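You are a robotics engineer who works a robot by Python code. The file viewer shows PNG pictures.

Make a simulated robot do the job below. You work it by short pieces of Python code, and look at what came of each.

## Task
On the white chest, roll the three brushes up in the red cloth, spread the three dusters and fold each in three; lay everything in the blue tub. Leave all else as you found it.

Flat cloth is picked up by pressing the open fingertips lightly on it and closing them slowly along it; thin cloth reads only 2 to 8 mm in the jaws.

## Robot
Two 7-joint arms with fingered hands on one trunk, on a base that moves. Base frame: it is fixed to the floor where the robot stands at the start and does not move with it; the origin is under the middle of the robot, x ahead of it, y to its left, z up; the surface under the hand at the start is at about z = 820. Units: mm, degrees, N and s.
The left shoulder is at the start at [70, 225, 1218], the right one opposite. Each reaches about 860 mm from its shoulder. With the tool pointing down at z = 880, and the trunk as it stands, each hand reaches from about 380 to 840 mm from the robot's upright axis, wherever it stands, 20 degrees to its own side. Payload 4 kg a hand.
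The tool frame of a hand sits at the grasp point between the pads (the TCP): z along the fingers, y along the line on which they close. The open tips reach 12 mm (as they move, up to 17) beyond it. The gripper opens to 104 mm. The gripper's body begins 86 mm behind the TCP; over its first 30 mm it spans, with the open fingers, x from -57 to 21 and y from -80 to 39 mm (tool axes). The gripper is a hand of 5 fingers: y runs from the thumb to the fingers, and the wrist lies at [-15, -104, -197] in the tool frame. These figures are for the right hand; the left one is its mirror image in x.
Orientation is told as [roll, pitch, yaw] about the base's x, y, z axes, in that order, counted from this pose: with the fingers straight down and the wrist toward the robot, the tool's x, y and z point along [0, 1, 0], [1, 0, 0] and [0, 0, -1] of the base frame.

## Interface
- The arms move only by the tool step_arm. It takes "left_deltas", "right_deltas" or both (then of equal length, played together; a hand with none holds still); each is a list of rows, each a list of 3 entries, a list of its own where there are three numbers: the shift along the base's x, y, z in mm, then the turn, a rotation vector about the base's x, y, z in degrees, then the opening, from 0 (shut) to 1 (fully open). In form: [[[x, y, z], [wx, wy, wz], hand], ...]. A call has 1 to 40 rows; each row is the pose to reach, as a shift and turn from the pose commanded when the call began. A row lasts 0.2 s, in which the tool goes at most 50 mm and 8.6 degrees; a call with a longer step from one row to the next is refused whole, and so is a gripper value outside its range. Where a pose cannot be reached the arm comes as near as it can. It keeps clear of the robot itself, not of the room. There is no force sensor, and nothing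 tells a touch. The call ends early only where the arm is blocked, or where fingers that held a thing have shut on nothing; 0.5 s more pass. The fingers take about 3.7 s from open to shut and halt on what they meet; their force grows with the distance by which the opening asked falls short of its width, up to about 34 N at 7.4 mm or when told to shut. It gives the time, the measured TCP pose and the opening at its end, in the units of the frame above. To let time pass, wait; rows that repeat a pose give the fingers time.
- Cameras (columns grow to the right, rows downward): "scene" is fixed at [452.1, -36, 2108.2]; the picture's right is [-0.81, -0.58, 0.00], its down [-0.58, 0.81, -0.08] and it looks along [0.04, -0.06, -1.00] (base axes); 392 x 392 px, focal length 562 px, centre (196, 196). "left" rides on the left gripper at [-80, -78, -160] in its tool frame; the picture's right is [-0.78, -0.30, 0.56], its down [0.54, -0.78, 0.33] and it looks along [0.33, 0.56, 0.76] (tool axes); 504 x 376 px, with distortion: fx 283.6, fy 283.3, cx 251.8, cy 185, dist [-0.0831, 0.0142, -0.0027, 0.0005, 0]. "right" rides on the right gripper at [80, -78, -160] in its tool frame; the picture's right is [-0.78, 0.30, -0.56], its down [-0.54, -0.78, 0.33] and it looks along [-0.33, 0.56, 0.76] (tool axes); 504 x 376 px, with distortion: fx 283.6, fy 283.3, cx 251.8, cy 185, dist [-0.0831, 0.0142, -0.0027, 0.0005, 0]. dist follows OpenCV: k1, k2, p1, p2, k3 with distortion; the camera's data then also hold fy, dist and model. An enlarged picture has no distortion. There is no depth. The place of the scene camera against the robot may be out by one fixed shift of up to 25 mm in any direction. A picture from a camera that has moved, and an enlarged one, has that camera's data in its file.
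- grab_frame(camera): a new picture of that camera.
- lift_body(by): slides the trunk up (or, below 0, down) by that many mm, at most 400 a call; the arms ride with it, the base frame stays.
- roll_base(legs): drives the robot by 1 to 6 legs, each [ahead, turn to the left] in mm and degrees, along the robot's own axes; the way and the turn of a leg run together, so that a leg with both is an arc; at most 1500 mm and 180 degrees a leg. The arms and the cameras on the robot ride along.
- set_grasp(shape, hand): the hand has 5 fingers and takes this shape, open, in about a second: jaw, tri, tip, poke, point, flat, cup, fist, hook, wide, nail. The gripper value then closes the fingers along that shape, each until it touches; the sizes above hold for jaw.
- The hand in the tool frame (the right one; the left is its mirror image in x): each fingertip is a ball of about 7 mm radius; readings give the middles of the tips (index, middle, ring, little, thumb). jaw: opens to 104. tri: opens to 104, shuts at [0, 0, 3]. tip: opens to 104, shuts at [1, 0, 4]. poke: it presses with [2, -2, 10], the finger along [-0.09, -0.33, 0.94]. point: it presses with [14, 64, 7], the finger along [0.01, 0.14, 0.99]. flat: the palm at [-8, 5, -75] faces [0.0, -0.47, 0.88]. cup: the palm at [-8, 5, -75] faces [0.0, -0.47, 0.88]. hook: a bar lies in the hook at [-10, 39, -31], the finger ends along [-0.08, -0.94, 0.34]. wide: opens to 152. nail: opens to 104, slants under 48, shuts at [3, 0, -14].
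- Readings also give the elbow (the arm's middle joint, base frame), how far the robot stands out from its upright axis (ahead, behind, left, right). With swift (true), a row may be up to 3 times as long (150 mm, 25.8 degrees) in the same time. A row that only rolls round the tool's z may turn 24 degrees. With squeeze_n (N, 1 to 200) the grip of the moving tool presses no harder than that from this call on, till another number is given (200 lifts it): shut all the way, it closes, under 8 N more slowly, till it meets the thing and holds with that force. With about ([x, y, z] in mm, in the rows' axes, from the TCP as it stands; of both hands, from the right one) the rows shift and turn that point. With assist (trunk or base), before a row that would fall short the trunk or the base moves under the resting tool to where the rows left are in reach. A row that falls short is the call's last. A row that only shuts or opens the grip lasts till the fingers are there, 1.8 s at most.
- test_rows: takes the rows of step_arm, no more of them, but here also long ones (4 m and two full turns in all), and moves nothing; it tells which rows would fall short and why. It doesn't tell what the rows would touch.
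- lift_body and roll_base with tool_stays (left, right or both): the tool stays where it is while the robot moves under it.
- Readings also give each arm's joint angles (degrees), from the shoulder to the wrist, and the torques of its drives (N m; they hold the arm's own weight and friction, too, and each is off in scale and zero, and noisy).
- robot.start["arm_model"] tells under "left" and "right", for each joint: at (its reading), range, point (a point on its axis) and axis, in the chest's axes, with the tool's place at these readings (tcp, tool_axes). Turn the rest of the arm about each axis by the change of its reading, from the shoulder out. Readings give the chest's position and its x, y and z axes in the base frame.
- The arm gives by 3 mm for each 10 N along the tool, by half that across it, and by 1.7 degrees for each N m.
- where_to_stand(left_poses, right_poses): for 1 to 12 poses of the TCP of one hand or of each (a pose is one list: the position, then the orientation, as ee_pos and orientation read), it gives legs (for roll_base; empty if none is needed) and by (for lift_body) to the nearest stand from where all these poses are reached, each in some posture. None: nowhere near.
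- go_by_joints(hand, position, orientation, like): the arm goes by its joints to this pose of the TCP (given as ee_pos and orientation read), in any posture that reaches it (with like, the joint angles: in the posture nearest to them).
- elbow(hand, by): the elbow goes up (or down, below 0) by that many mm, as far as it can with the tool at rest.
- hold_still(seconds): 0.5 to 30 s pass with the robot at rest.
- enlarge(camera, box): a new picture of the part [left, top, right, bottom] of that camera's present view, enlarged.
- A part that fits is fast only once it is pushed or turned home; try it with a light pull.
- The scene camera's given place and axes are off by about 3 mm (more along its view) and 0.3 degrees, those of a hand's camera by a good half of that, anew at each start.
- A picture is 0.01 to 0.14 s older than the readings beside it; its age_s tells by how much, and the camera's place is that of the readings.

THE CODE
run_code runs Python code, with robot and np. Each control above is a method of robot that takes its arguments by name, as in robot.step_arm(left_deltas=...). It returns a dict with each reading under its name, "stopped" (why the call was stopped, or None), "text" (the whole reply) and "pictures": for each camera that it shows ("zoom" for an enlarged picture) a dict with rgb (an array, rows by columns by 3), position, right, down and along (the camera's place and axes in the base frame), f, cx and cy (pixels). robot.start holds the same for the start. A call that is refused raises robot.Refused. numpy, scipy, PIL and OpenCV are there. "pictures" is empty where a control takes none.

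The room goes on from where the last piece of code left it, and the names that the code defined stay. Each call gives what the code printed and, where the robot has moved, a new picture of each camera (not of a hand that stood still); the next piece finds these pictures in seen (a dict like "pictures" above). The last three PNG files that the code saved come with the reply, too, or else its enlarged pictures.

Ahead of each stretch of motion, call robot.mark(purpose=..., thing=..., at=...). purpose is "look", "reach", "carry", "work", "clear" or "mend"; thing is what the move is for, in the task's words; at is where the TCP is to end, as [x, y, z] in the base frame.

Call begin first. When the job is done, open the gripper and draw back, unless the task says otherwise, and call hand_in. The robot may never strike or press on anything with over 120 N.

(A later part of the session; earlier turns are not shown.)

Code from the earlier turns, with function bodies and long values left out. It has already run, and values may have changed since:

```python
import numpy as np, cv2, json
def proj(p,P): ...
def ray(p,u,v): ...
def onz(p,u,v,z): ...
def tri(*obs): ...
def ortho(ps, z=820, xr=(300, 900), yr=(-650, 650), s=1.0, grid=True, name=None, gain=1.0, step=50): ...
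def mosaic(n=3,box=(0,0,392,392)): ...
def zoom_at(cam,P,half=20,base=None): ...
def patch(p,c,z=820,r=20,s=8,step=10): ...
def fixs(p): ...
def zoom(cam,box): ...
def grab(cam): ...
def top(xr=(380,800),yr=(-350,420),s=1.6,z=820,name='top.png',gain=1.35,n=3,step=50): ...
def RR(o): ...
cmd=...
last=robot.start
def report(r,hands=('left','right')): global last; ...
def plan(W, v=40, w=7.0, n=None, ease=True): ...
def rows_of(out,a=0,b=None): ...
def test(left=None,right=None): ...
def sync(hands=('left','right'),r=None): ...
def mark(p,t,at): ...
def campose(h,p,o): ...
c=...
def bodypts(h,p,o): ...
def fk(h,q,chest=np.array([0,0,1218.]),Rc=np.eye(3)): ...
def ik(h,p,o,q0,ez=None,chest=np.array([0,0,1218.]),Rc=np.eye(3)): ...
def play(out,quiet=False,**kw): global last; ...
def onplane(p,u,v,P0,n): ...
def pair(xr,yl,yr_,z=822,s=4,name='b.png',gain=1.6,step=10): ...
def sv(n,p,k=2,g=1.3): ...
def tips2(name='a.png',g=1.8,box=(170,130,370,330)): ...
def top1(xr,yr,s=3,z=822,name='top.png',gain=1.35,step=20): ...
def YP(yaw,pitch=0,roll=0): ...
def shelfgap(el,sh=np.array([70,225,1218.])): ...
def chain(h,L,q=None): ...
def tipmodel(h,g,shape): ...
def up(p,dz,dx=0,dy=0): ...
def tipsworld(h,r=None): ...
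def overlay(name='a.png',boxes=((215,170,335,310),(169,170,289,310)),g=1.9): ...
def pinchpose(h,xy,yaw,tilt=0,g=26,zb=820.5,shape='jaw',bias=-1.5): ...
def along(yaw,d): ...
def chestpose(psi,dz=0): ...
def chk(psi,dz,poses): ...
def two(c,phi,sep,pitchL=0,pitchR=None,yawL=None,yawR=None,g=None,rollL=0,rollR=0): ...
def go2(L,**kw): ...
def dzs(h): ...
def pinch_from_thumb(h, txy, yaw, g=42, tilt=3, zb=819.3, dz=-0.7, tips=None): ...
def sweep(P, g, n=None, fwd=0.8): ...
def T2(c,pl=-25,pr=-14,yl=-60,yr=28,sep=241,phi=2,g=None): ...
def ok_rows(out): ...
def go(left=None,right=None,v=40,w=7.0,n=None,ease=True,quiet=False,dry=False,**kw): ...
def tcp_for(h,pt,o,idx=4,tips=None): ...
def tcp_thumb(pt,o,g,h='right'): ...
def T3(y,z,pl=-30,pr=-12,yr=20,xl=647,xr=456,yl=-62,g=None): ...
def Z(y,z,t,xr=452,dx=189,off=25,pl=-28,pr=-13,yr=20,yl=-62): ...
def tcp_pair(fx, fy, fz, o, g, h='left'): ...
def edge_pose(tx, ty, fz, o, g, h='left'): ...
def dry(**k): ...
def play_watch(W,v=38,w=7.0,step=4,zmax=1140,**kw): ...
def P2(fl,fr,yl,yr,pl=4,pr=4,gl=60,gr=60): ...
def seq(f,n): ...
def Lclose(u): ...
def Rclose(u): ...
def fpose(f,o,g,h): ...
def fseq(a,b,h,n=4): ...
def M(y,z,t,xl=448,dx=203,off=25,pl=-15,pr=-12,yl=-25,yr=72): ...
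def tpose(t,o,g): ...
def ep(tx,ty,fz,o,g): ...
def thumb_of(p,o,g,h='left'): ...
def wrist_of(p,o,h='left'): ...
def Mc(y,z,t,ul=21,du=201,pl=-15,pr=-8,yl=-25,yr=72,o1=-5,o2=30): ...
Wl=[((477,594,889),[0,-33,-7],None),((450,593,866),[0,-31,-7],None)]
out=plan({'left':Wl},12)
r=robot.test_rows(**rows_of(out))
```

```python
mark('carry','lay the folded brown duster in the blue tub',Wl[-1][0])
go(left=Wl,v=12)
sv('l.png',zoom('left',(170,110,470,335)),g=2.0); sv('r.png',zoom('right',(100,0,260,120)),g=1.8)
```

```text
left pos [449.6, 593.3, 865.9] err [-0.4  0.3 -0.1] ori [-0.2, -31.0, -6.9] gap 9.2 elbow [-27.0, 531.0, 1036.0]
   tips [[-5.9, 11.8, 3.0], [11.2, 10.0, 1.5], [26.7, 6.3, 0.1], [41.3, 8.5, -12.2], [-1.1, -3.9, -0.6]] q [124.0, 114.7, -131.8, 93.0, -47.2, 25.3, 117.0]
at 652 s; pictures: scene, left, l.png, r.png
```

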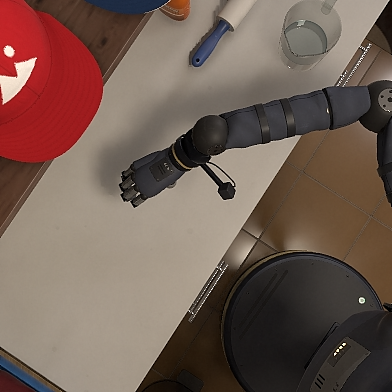

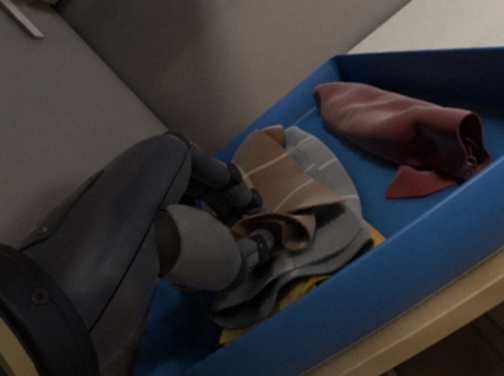

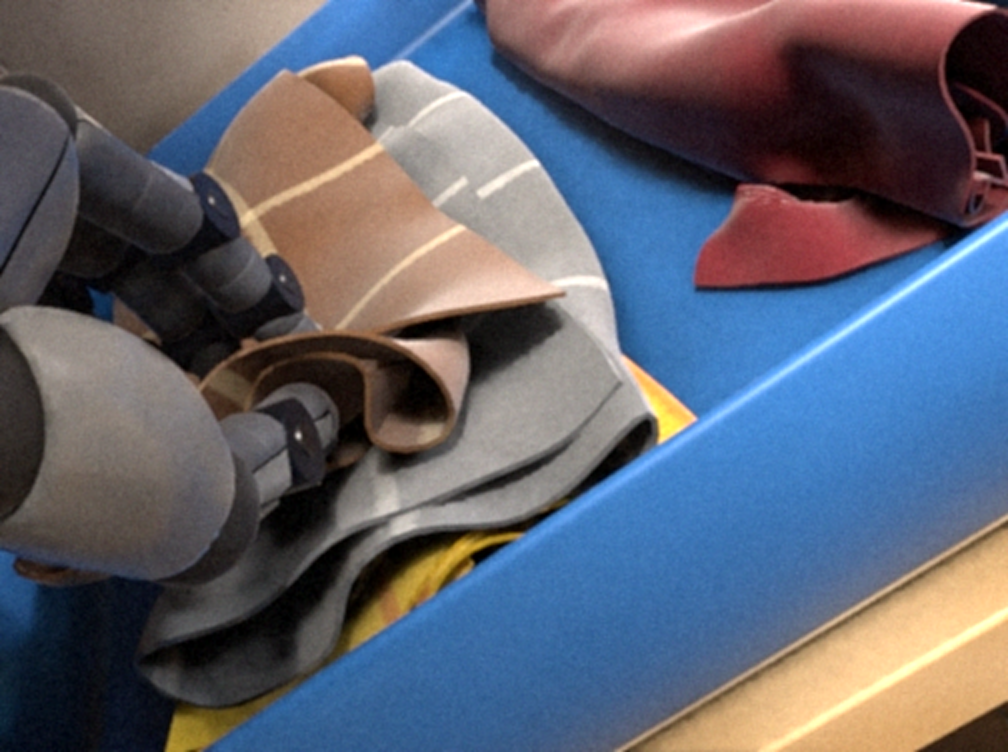

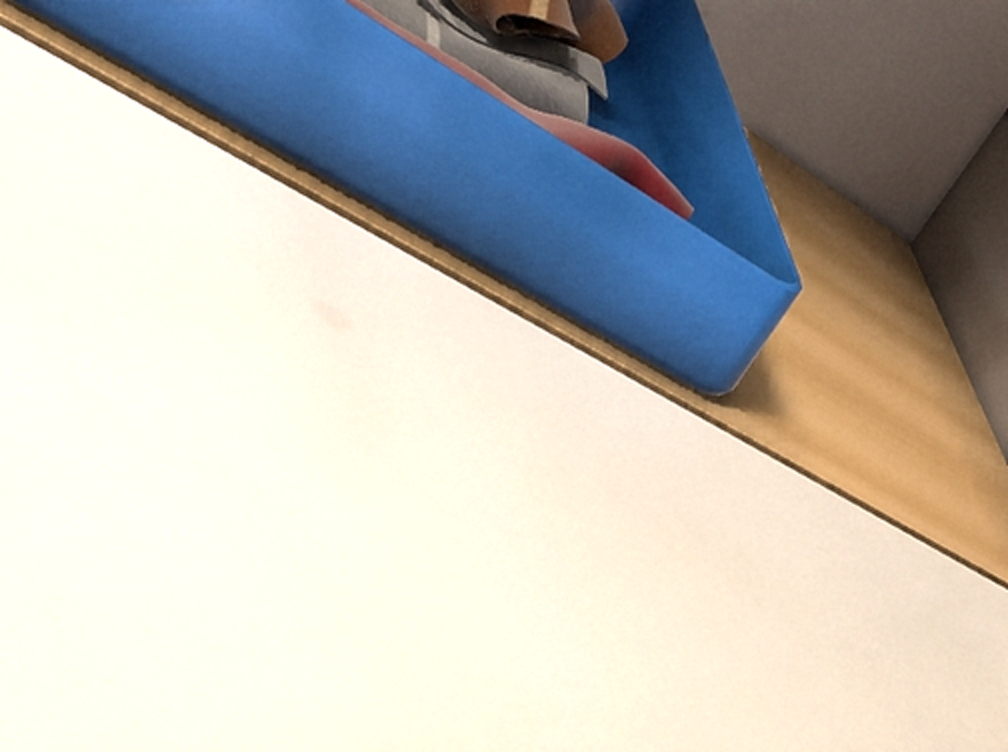

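```python
Wr=[((446,599,857),[0,-31,-7],None),((445,599,858),None,14),((443,599,862),None,36),((434,599,890),[0,-30,-7],42),((452,600,955),[0,-28,-7],42)]
c=chk(0,-100,{'left':[(a[0],a[1]) for a in Wr]}); print(c)
print([thumb_of(a[0],[0,-31,-7],a[2] or 9).round() for a in Wr])
assert max(e[3][2] for e in c)<1100
mark('clear','let go of the brown duster in the tub',Wr[-1][0])
go(left=Wr,v=[8,8,8,14,22])
sv('l.png',grab('left'),g=2.0); sv('r.png',zoom('right',(100,0,260,120)),g=1.8)
```

```text
Traceback (most recent call last):
  File "code209", line 2, in <module>
    c=chk(0,-100,{'left':[(a[0],a[1]) for a in Wr]}); print(c)
  File "code61", line 8, in chk
    q,e,el=ik(h,np.array(p,float),o,q,chest=c,Rc=Rc)
           ~~^^^^^^^^^^^^^^^^^^^^^^^^^^^^^^^^^^^^^^^
  File "code19", line 16, in ik
    Rt=RR(o).as_matrix()@R0; rg=np.array(AM[h]['range']); q0=np.clip(np.array(q0,float),rg[:,0]+1,rg[:,1]-1)
       ~~^^^
  File "code6", line 20, in RR
    def RR(o): return o if isinstance(o,Rot) else Rot.from_euler('xyz',o,degrees=True)
                                                  ~~~~~~~~~~~~~~^^^^^^^^^^^^^^^^^^^^^^
ValueError: Expected `angles` to be at most 2-dimensional with width equal to number of axes specified, got () for shape
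at 652 s; pictures: none, as the robot has not moved
```

```python
o_=[0,-31,-7]
Wr=[((446,599,857),o_,None),((445,599,858),o_,14),((443,599,862),o_,36),((434,599,890),[0,-30,-7],42),((452,600,955),[0,-28,-7],42)]
c=chk(0,-100,{'left':[(a[0],a[1]) for a in Wr]}); print(c)
print([thumb_of(a[0],a[1],a[2] or 9).round() for a in Wr])
assert max(e[3][2] for e in c)<1100
mark('clear','let go of the brown duster in the tub',Wr[-1][0])
go(left=Wr,v=[8,8,8,14,22])
sv('l.png',grab('left'),g=2.0); sv('r.png',zoom('right',(100,0,260,120)),g=1.8)
```

```text
[('l', [126, 116, -134, 91, -46, 26, 114], 0.0, [-27, 528, 1029]), ('l', [126, 116, -134, 92, -46, 26, 114], 0.0, [-28, 528, 1030]), ('l', [125, 116, -132, 92, -47, 27, 115], 0.0, [-31, 528, 1031]), ('l', [118, 116, -123, 95, -51, 28, 122], 0.0, [-40, 529, 1047]), ('l', [112, 112, -109, 96, -61, 34, 138], 0.0, [-24, 539, 1073])]
[array([437., 600., 849.]), array([434., 600., 848.]), array([423., 601., 847.]), array([411., 602., 873.]), array([429., 603., 939.])]
left pos [451.8, 599.8, 954.5] err [-0.2 -0.2 -0.5] ori [-0.2, -28.0, -6.9] gap 42.5 elbow [-25.0, 540.0, 1079.0]
   tips [[-5.1, 28.0, 4.0], [11.4, 28.0, 4.4], [28.2, 28.3, 0.5], [42.1, 30.5, -12.1], [-0.2, -29.5, 2.9]] q [108.7, 111.0, -107.6, 95.5, -58.7, 33.1, 137.6]
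at 656 s; pictures: scene, left, l.png, r.png
```

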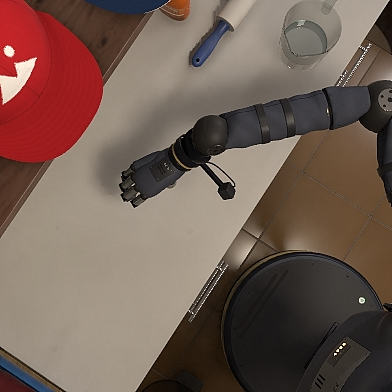

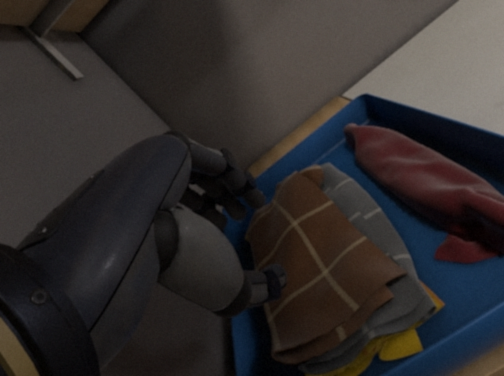

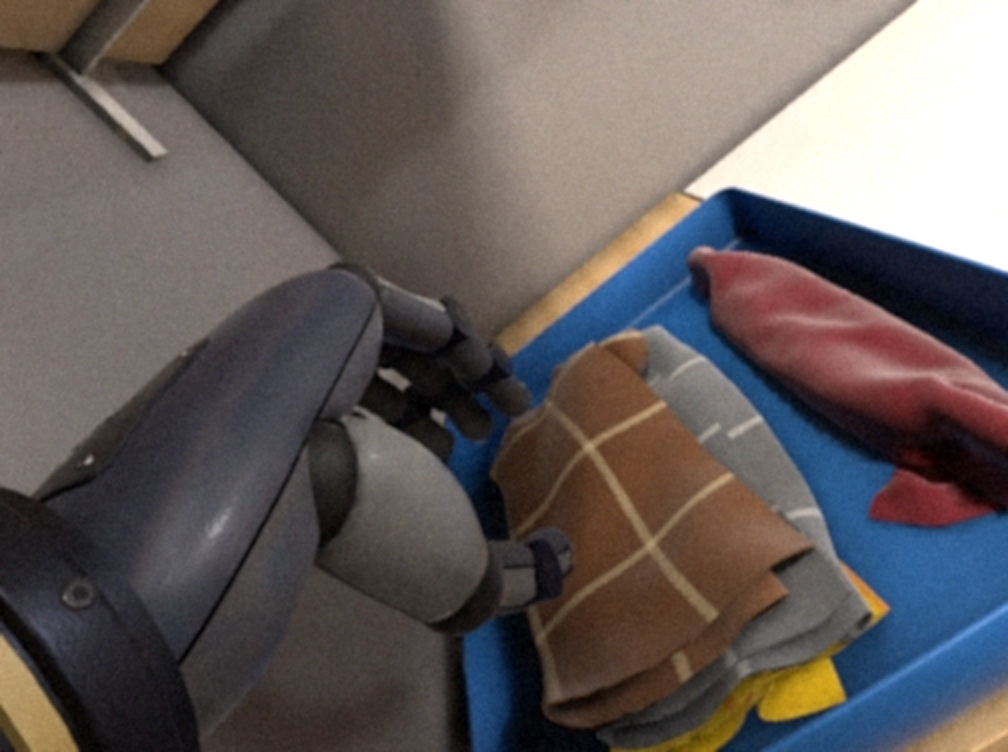

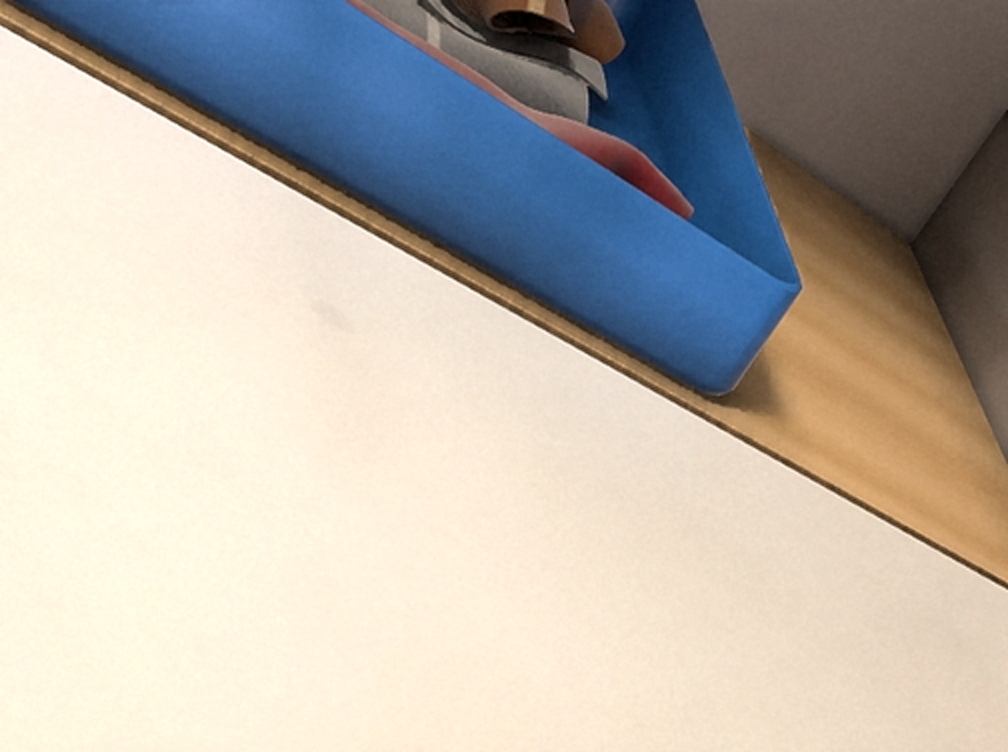

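```python
pz=zoom('left',(220,140,460,376)); sv('l.png',pz,g=2.0)
pl=grab('left')
ortho([pl,pz],z=848,xr=(370,760),yr=(400,740),s=2.4,name='o.png',gain=2.2,step=20)
pz2=zoom('left',(330,100,504,280)); sv('l2.png',pz2,g=2.0)
```

```text
at 656 s; pictures: l.png, o.png, l2.png
```

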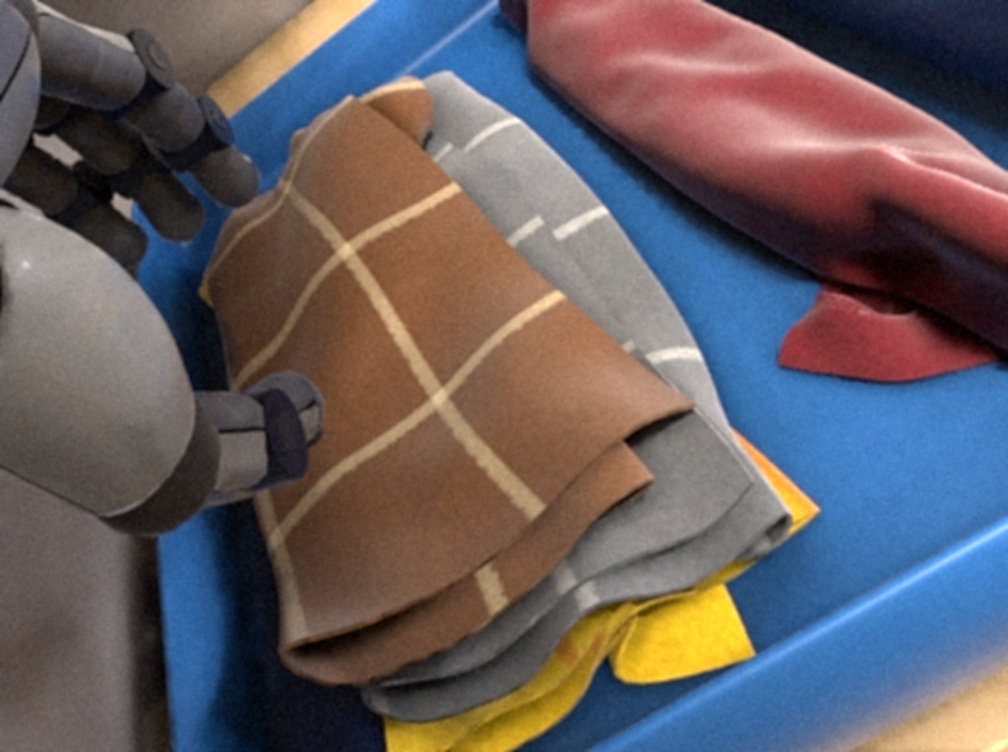

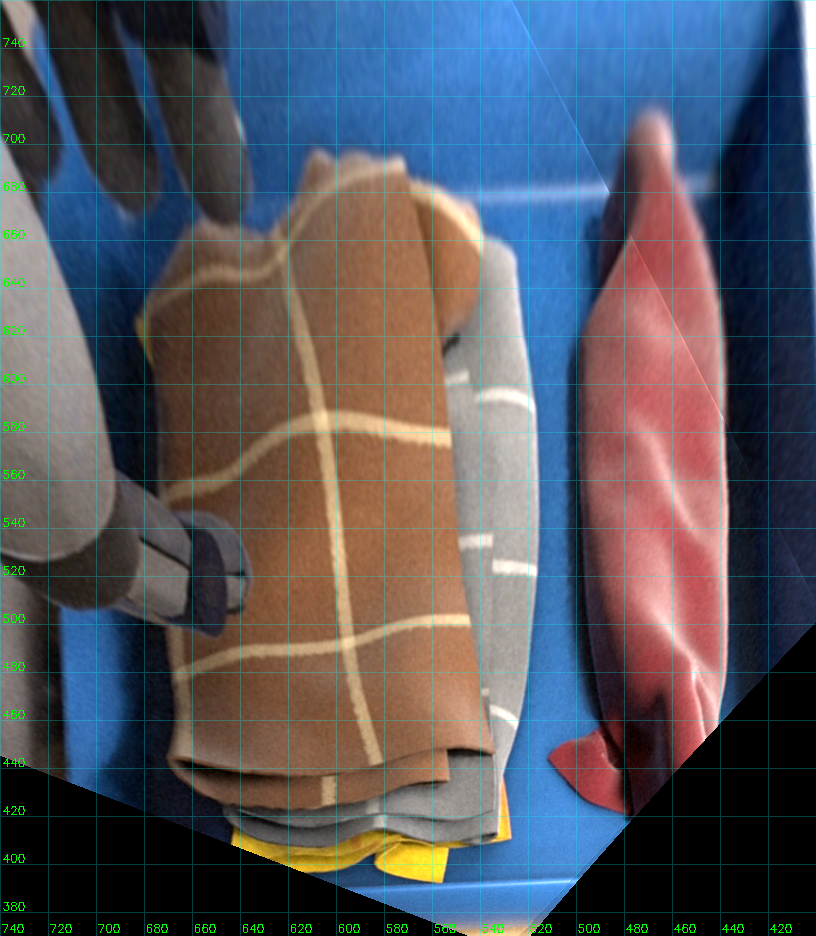

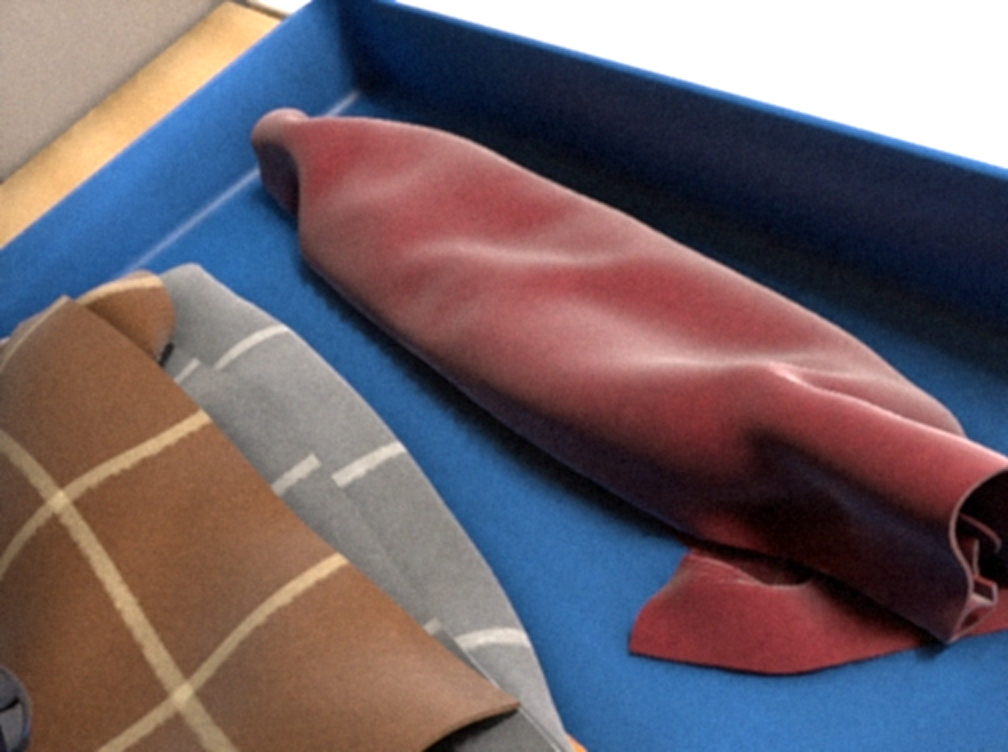

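```python
def elb(W,h='left',v=30):
    out=plan({h:W},v); p,q,g=out[h]
    c=chk(0,-100,{h:[(p[i],q[i]) for i in range(len(p))]})
    return [(np.round(p[i]).astype(int).tolist(),c[i][1],c[i][2],c[i][3]) for i in range(len(p))]
for W in ([((560,580,990),[0,-38,-8],60),((600,480,995),[0,-52,-8],70),((600,330,985),[0,-58,-8],80),((540,200,960),[0,-58,-10],80)],):
    for e in elb(W): print(e)
    go(left=W,v=30,dry=True)
```

```text
([469, 600, 961], [110, 109, -109, 94, -57, 32, 137], 0.0, [-11, 544, 1082])
([502, 597, 973], [112, 104, -111, 91, -54, 29, 135], 0.0, [14, 550, 1088])
([529, 591, 982], [114, 100, -114, 88, -49, 25, 132], 0.0, [35, 553, 1094])
([551, 584, 988], [116, 97, -118, 87, -42, 22, 126], 0.0, [52, 555, 1099])
([568, 574, 991], [119, 96, -123, 87, -32, 18, 117], 0.0, [62, 555, 1101])
([582, 550, 993], [127, 95, -134, 90, -18, 12, 103], 0.0, [69, 555, 1100])
([594, 519, 994], [138, 94, -147, 94, 23, 6, 63], 0.2, [75, 555, 1099])
([600, 487, 995], [134, 92, -147, 99, 87, 11, 0], 0.1, [83, 555, 1108])
([600, 459, 995], [132, 90, -147, 103, 107, 16, -20], 0.0, [89, 555, 1112])
([600, 430, 993], [129, 88, -147, 107, 118, 22, -31], 0.0, [98, 555, 1120])
([600, 400, 991], [126, 85, -147, 111, 124, 28, -36], 0.0, [113, 553, 1129])
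([600, 371, 989], [123, 81, -147, 114, 128, 36, -39], 0.0, [132, 549, 1139])
([600, 343, 986], [120, 77, -146, 117, 131, 43, -41], 0.0, [154, 544, 1147])
([599, 315, 983], [117, 72, -146, 119, 134, 49, -43], 0.0, [175, 536, 1154])
([592, 289, 979], [115, 69, -145, 122, 136, 54, -45], 0.0, [193, 529, 1158])
([581, 263, 975], [113, 66, -145, 125, 138, 60, -48], 0.0, [209, 522, 1160])
([566, 237, 969], [111, 63, -144, 128, 140, 65, -50], 0.0, [225, 514, 1159])
([549, 212, 963], [108, 60, -143, 132, 140, 72, -52], 0.0, [243, 504, 1156])
([540, 200, 960], [106, 58, -142, 133, 141, 75, -53], 0.0, [253, 498, 1154])
ok
at 656 s; pictures: scene
```

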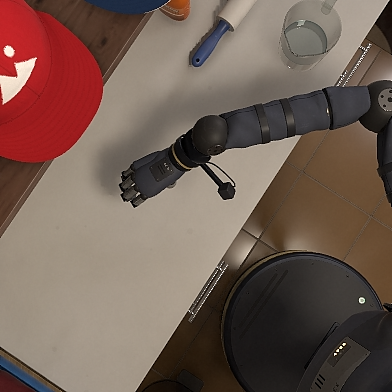

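```python
WL=[((560,585,992),[0,-36,-8],42)]
WR=[((545,-30,1020),[0,-36,84],100)]
eL=elb(WL); print(eL[-1],max(e[3][2] for e in eL))
eR=elb(WR,'right'); print(eR[-1])
assert max(e[3][2] for e in eL)<1125
mark('clear','draw both hands back from the tub and the chest',WL[-1][0])
go(left=WL,right=WR,v=22)
pl2=grab('left'); sv('l.png',pl2,g=2.0)
pr=grab('right'); uv=proj(pr,np.array([[x,y,850] for x in (391,735) for y in (420,700)])); print(uv.round())
l,t=uv.min(0)-10; r_,b=uv.max(0)+10
prz=zoom('right',(max(l,0),max(t,0),min(r_,504),min(b,376))); sv('r.png',prz,g=1.7)
ortho(pl2,z=850,xr=(370,760),yr=(400,740),s=2.4,name='o.png',gain=2.2,step=20)
```

```text
([560, 585, 992], [114, 95, -117, 85, -43, 23, 128], 0.0, [62, 555, 1104]) 1104
([545, -30, 1020], [76, 44, -70, 93, 134, -46, -56], 0.0, [315, -440, 1064])
left pos [559.2, 585.8, 991.8] err [-0.8  0.8 -0.2] ori [0.1, -36.0, -7.9] gap 42.7 elbow [61.0, 555.0, 1105.0]
   tips [[-5.1, 28.0, 4.0], [11.4, 28.0, 4.4], [28.2, 28.3, 0.5], [42.1, 30.5, -12.1], [-0.2, -29.5, 2.9]] q [112.0, 95.1, -114.4, 85.0, -42.4, 22.5, 127.6]
right pos [545.5, -30.2, 1019.7] err [ 0.5 -0.2 -0.3] ori [-0.1, -35.6, 84.2] gap 100.1 elbow [317.0, -440.0, 1065.0]
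   tips [[5.4, 55.7, 4.8], [-11.2, 56.0, 3.9], [-28.4, 57.9, 0.8], [-43.6, 56.2, -17.5], [-0.1, -58.1, 2.3]] q [76.5, 44.0, -70.2, 93.2, 133.7, -46.3, -55.4]
[[103. 117.]
 [131.  90.]
 [236. 197.]
 [226. 153.]]
at 658 s; pictures: scene, right, left, l.png, r.png, o.png
```

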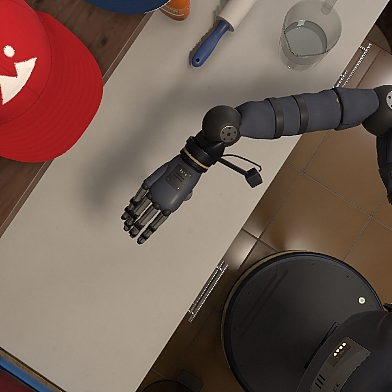

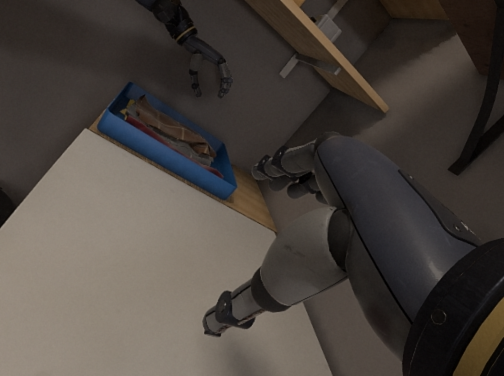

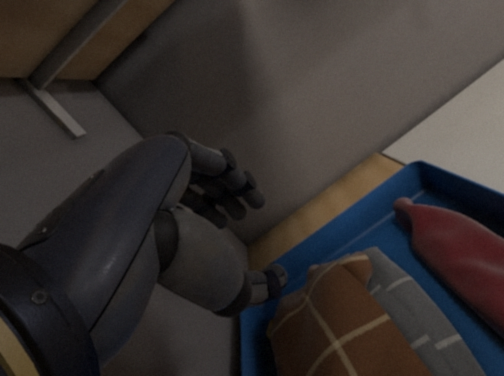

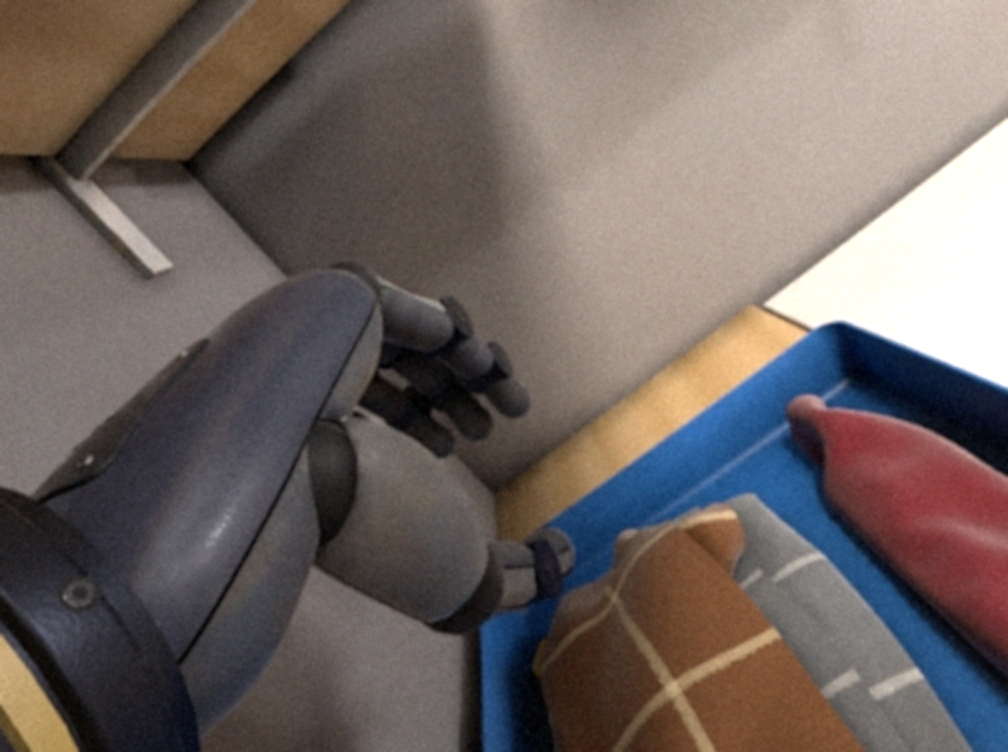

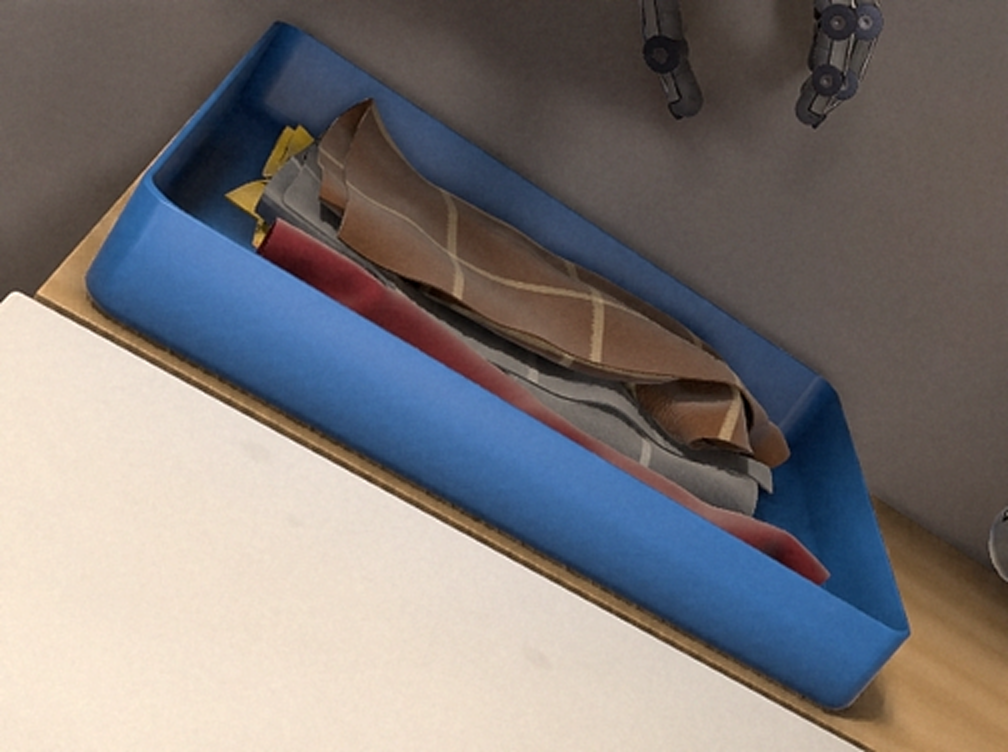

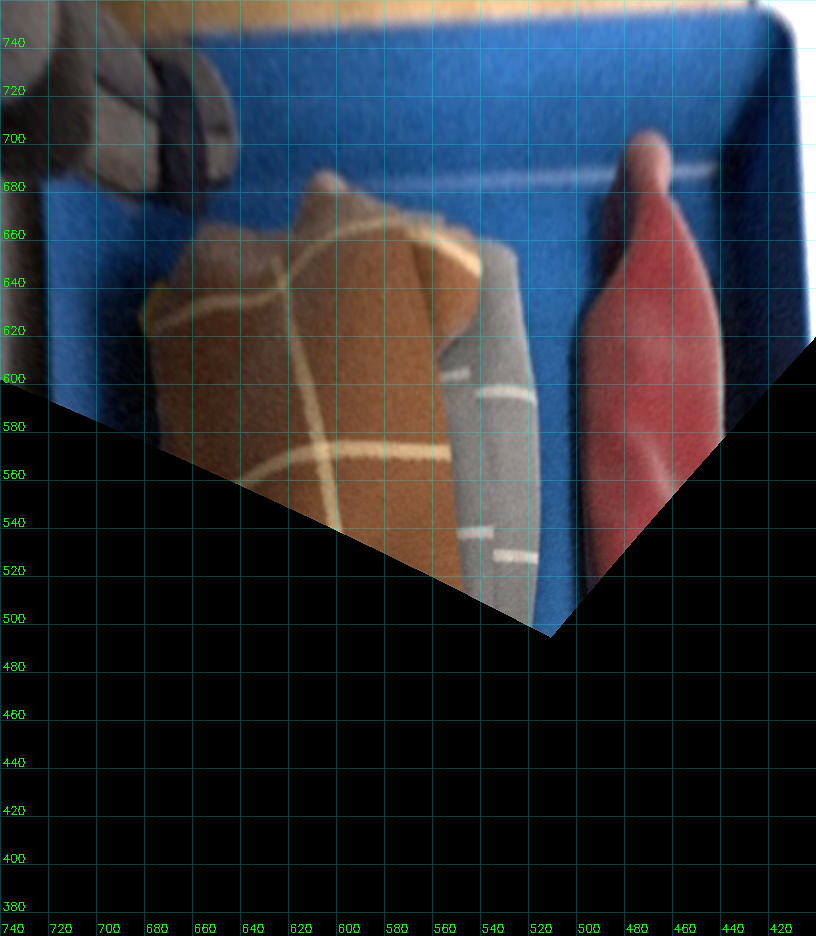

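```python
prz2=zoom('right',(155,115,235,175)); sv('r.png',prz2,g=2.0)
plz=zoom('left',(250,230,420,357)); sv('l.png',plz,g=2.2)
print('x2',tri((prz,598/2,297/2),(pl2,672/2,692/2),(pz,347/2,252/2)))
print('x1',tri((prz,452/2,258/2),(pz,440/2,397/2)))
print('edge2',tri((prz,595/2,361/2),(pl2,778/2,633/2),(pz,458/2,187/2)))
print('edge1',tri((prz,458/2,296/2),(pz,562/2,295/2)))
print('corner',tri((prz,340/2,236/2),(pz,692/2,408/2)))
print('nearL',tri((prz,372/2,99/2),(pz,285/2,648/2)))
```

```text
x2 (array([558.20129224, 600.38245981, 868.22616447]), [2.2, 1.3, 1.3])
x1 (array([494.27120686, 595.18079275, 847.21442515]), [1.0, 1.0])
edge2 (array([567.03105805, 551.9990921 , 856.52443224]), [1.9, 1.1, 0.8])
edge1 (array([501.48149521, 544.81840309, 849.98412722]), [1.8, 1.8])
corner (array([448.25998803, 535.15122031, 847.90906228]), [1.9, 1.9])
nearL (array([428.67096213, 653.29180744, 873.24352979]), [1.1, 1.1])
at 658 s; pictures: r.png, l.png
```

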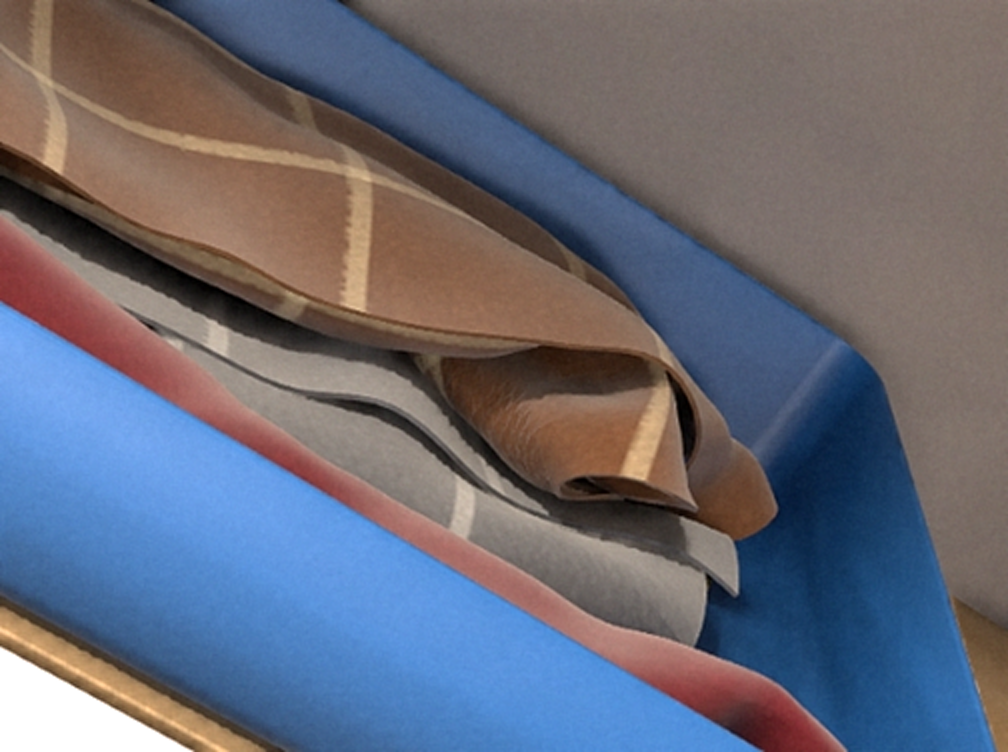

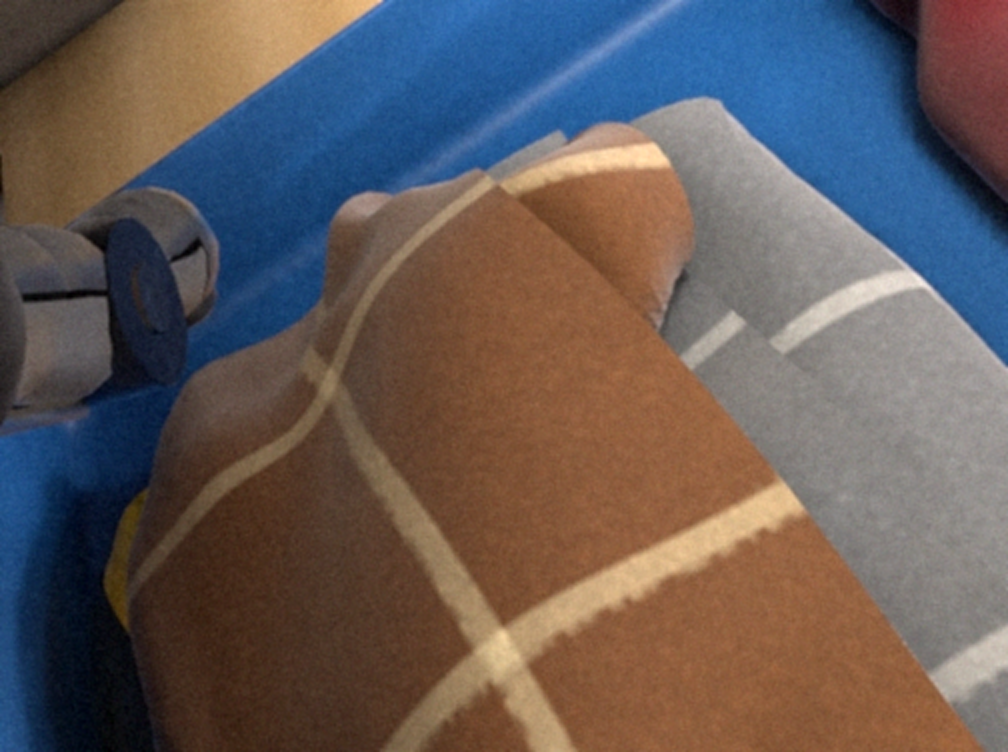

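```python
print('edge3',tri((prz2,665/2,360/2),(plz,487/2,180/2),(pz,350/2,98/2)))
print('x3',tri((plz,330/2,388/2),(pz,286/2,188/2)))
print('bulge stripe low',tri((prz2,635/2,475/2),(plz,665/2,155/2)))
print('far tip',tri((prz2,775/2,505/2),(plz,360/2,195/2)))
print('grey far corner',tri((prz2,697/2,645/2),(plz,715/2,100/2)))
print('grey top corner',tri((prz2,738/2,595/2),(plz,560/2,132/2)))
print('grey stripe',tri((prz2,468/2,482/2),(plz,738/2,315/2)))
print('stripe3 left',tri((prz2,560/2,240/2),(plz,135/2,585/2)))
prz3=zoom('right',(112,90,182,142)); sv('r.png',prz3,g=2.0)
prz4=zoom('right',(178,130,226,166)); sv('r2.png',prz4,g=2.2)
```

```text
edge3 (array([631.9140491 , 567.72564084, 880.89989321]), [1.0, 0.3, 0.7])
x3 (array([621.65901906, 614.8965615 , 868.08083886]), [0.3, 0.3])
bulge stripe low (array([634.3638994 , 538.97989706, 863.770259  ]), [1.5, 1.5])
far tip (array([681.91022625, 600.31112965, 856.07933582]), [1.1, 1.1])
grey far corner (array([664.5219311 , 525.26719716, 842.73277822]), [1.8, 1.8])
grey top corner (array([674.5851259 , 555.46165884, 847.5667153 ]), [1.1, 1.1])
grey stripe (array([610.0085316 , 544.8645975 , 842.37287132]), [2.2, 2.2])
stripe3 left (array([616.74149574, 669.55836304, 860.0113552 ]), [2.5, 2.5])
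at 658 s; pictures: r.png, r2.png
```

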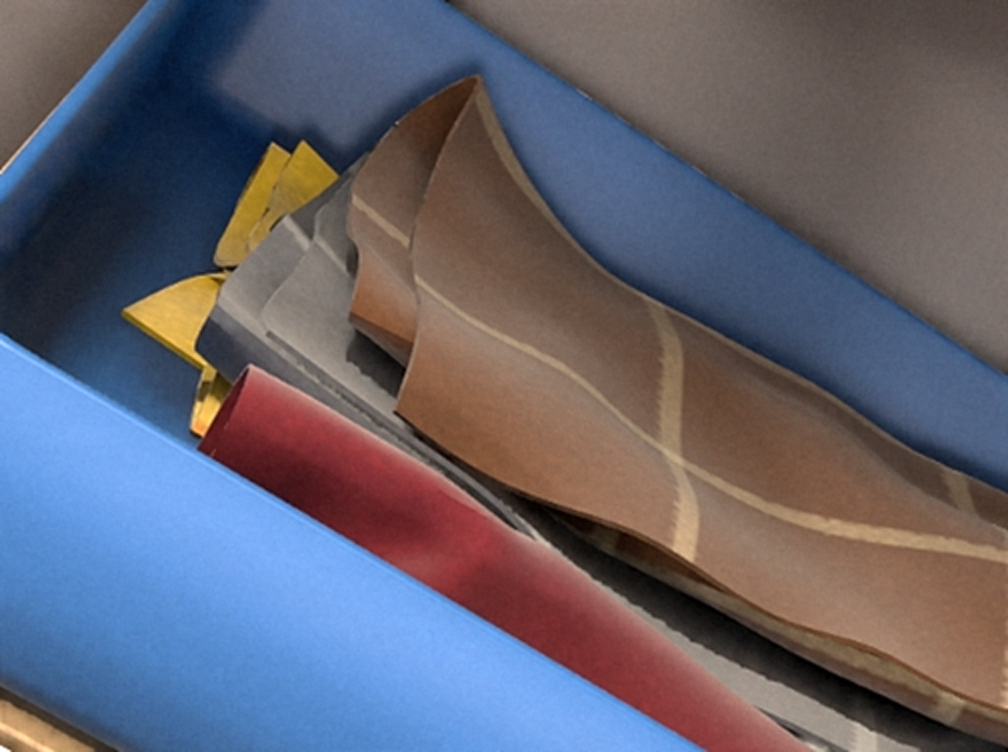

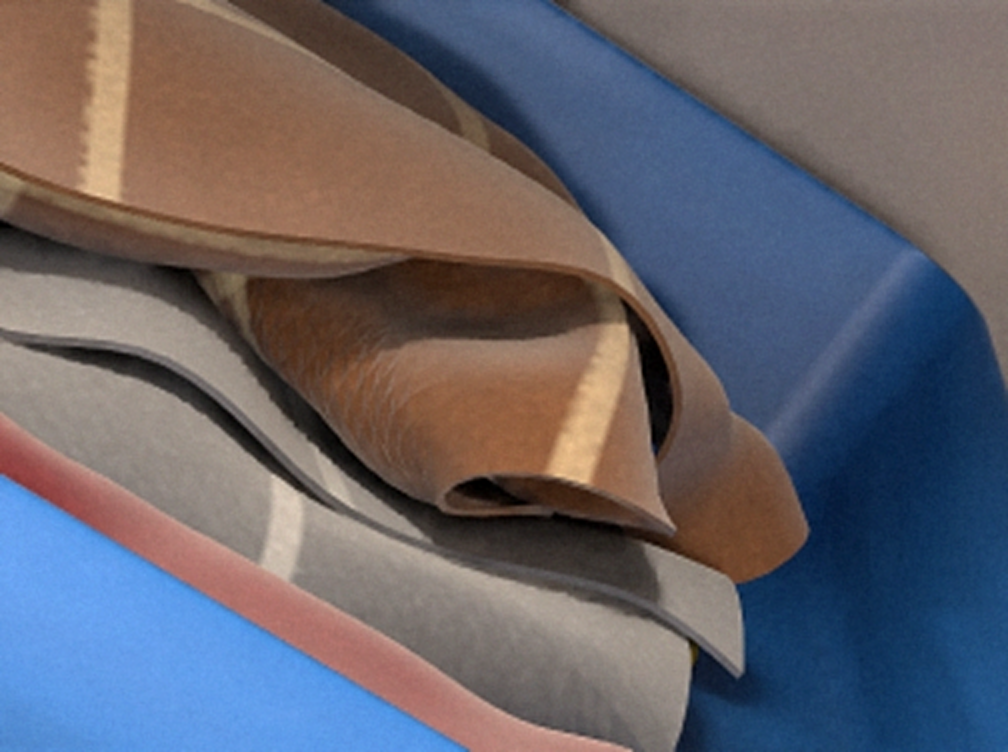

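```python
print('mid stripe end',tri((prz3,353/2,198/2),(pz,497/2,612/2)))
print('mid -y corner',tri((prz3,351/2,320/2),(pz,654/2,482/2)))
print('top stripe end',tri((prz3,417/2,280/2),(pz,538/2,512/2)))
print('top corner',tri((prz3,397/2,412/2),(pz,692/2,408/2)))
print('+y corner',tri((prz3,477/2,77/2),(pz,283/2,650/2)))
print('grey top corner',tri((prz3,266/2,333/2),(pz,752/2,485/2)))
print('grey top stripe',tri((prz3,315/2,238/2),(pz,568/2,588/2)))
print('grey mid stripe',tri((prz3,285/2,220/2),(pz,592/2,608/2)))
print('grey crease corner',tri((prz3,197/2,348/2),(pz,788/2,535/2)))
print('yellow tip',tri((prz3,123/2,313/2),(pz,818/2,510/2)))
print('yellow flap',tri((prz3,216/2,263/2),(pz,753/2,655/2)))
prz5=zoom('right',(122,94,162,124)); sv('r.png',prz5,g=2.2)
```

```text
mid stripe end (array([422.42031724, 602.51452208, 854.40220092]), [1.4, 1.4])
mid -y corner (array([433.9763353 , 553.43909929, 850.75234335]), [1.5, 1.5])
top stripe end (array([439.38361383, 582.00847114, 854.46546167]), [1.3, 1.3])
top corner (array([448.2775456 , 535.06775957, 847.22711216]), [1.5, 1.5])
+y corner (array([428.37452892, 653.94771133, 873.22267528]), [1.0, 1.0])
grey top corner (array([424.28393413, 535.2695335 , 846.81128908]), [1.3, 1.3])
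grey top stripe (array([421.51062684, 584.70549326, 849.90107172]), [1.0, 1.0])
grey mid stripe (array([415.38039931, 581.76679399, 850.34958039]), [1.6, 1.6])
grey crease corner (array([416.26442837, 535.78889948, 837.45363349]), [1.4, 1.4])
yellow tip (array([409.31345966, 526.20463472, 842.28207283]), [4.1, 4.1])
yellow flap (array([404.361588  , 558.65460262, 841.21443568]), [8.5, 8.5])
at 658 s; pictures: r.png
```

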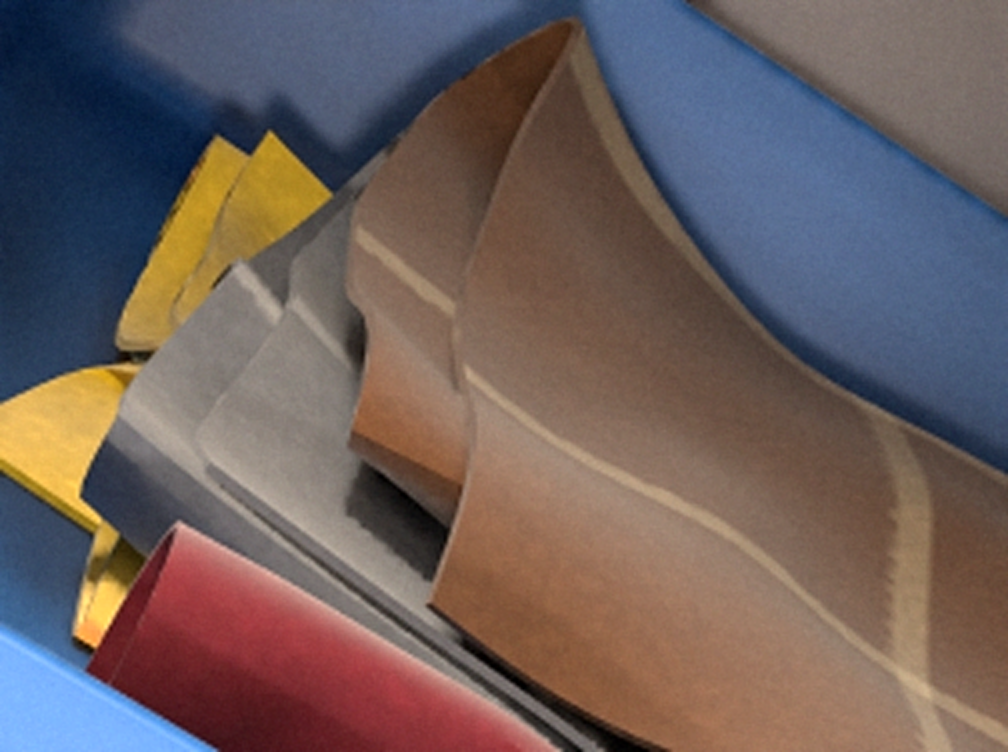

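```python
o_=[0,-31,-7]
WL=[((478,606,935),[0,-33,-7],42),tpose((412,620,884),o_,42)]
eL=elb(WL); print(eL[-1],max(e[3][2] for e in eL))
assert max(e[3][2] for e in eL)<1125
mark('mend','brown duster: take its near end again, as its bottom third turned under',WL[-1][0])
go(left=WL,v=22)
print(tipsworld('left').round(1))
pl3=zoom('left',(170,190,400,362)); sv('l.png',pl3,g=2.3)
sv('r.png',zoom('right',(105,75,185,135)),g=2.2)
```

```text
([435, 617, 901], [113, 114, -120, 91, -41, 29, 115], 0.0, [-35, 534, 1062]) 1102
left pos [434.6, 616.8, 900.6] err [-0.2 -0.4 -0.5] ori [0.0, -31.2, -7.1] gap 42.7 elbow [-36.0, 532.0, 1054.0]
   tips [[-5.1, 28.0, 4.0], [11.4, 28.0, 4.4], [28.2, 28.3, 0.5], [42.1, 30.5, -12.1], [-0.2, -29.5, 2.9]] q [116.4, 114.6, -121.1, 91.4, -44.3, 30.2, 116.6]
[[459.8 608.5 911.7]
 [462.  624.9 911.3]
 [462.4 641.8 914.8]
 [459.5 656.1 926.7]
 [411.  619.5 882.8]]
at 661 s; pictures: scene, left, l.png, r.png
```

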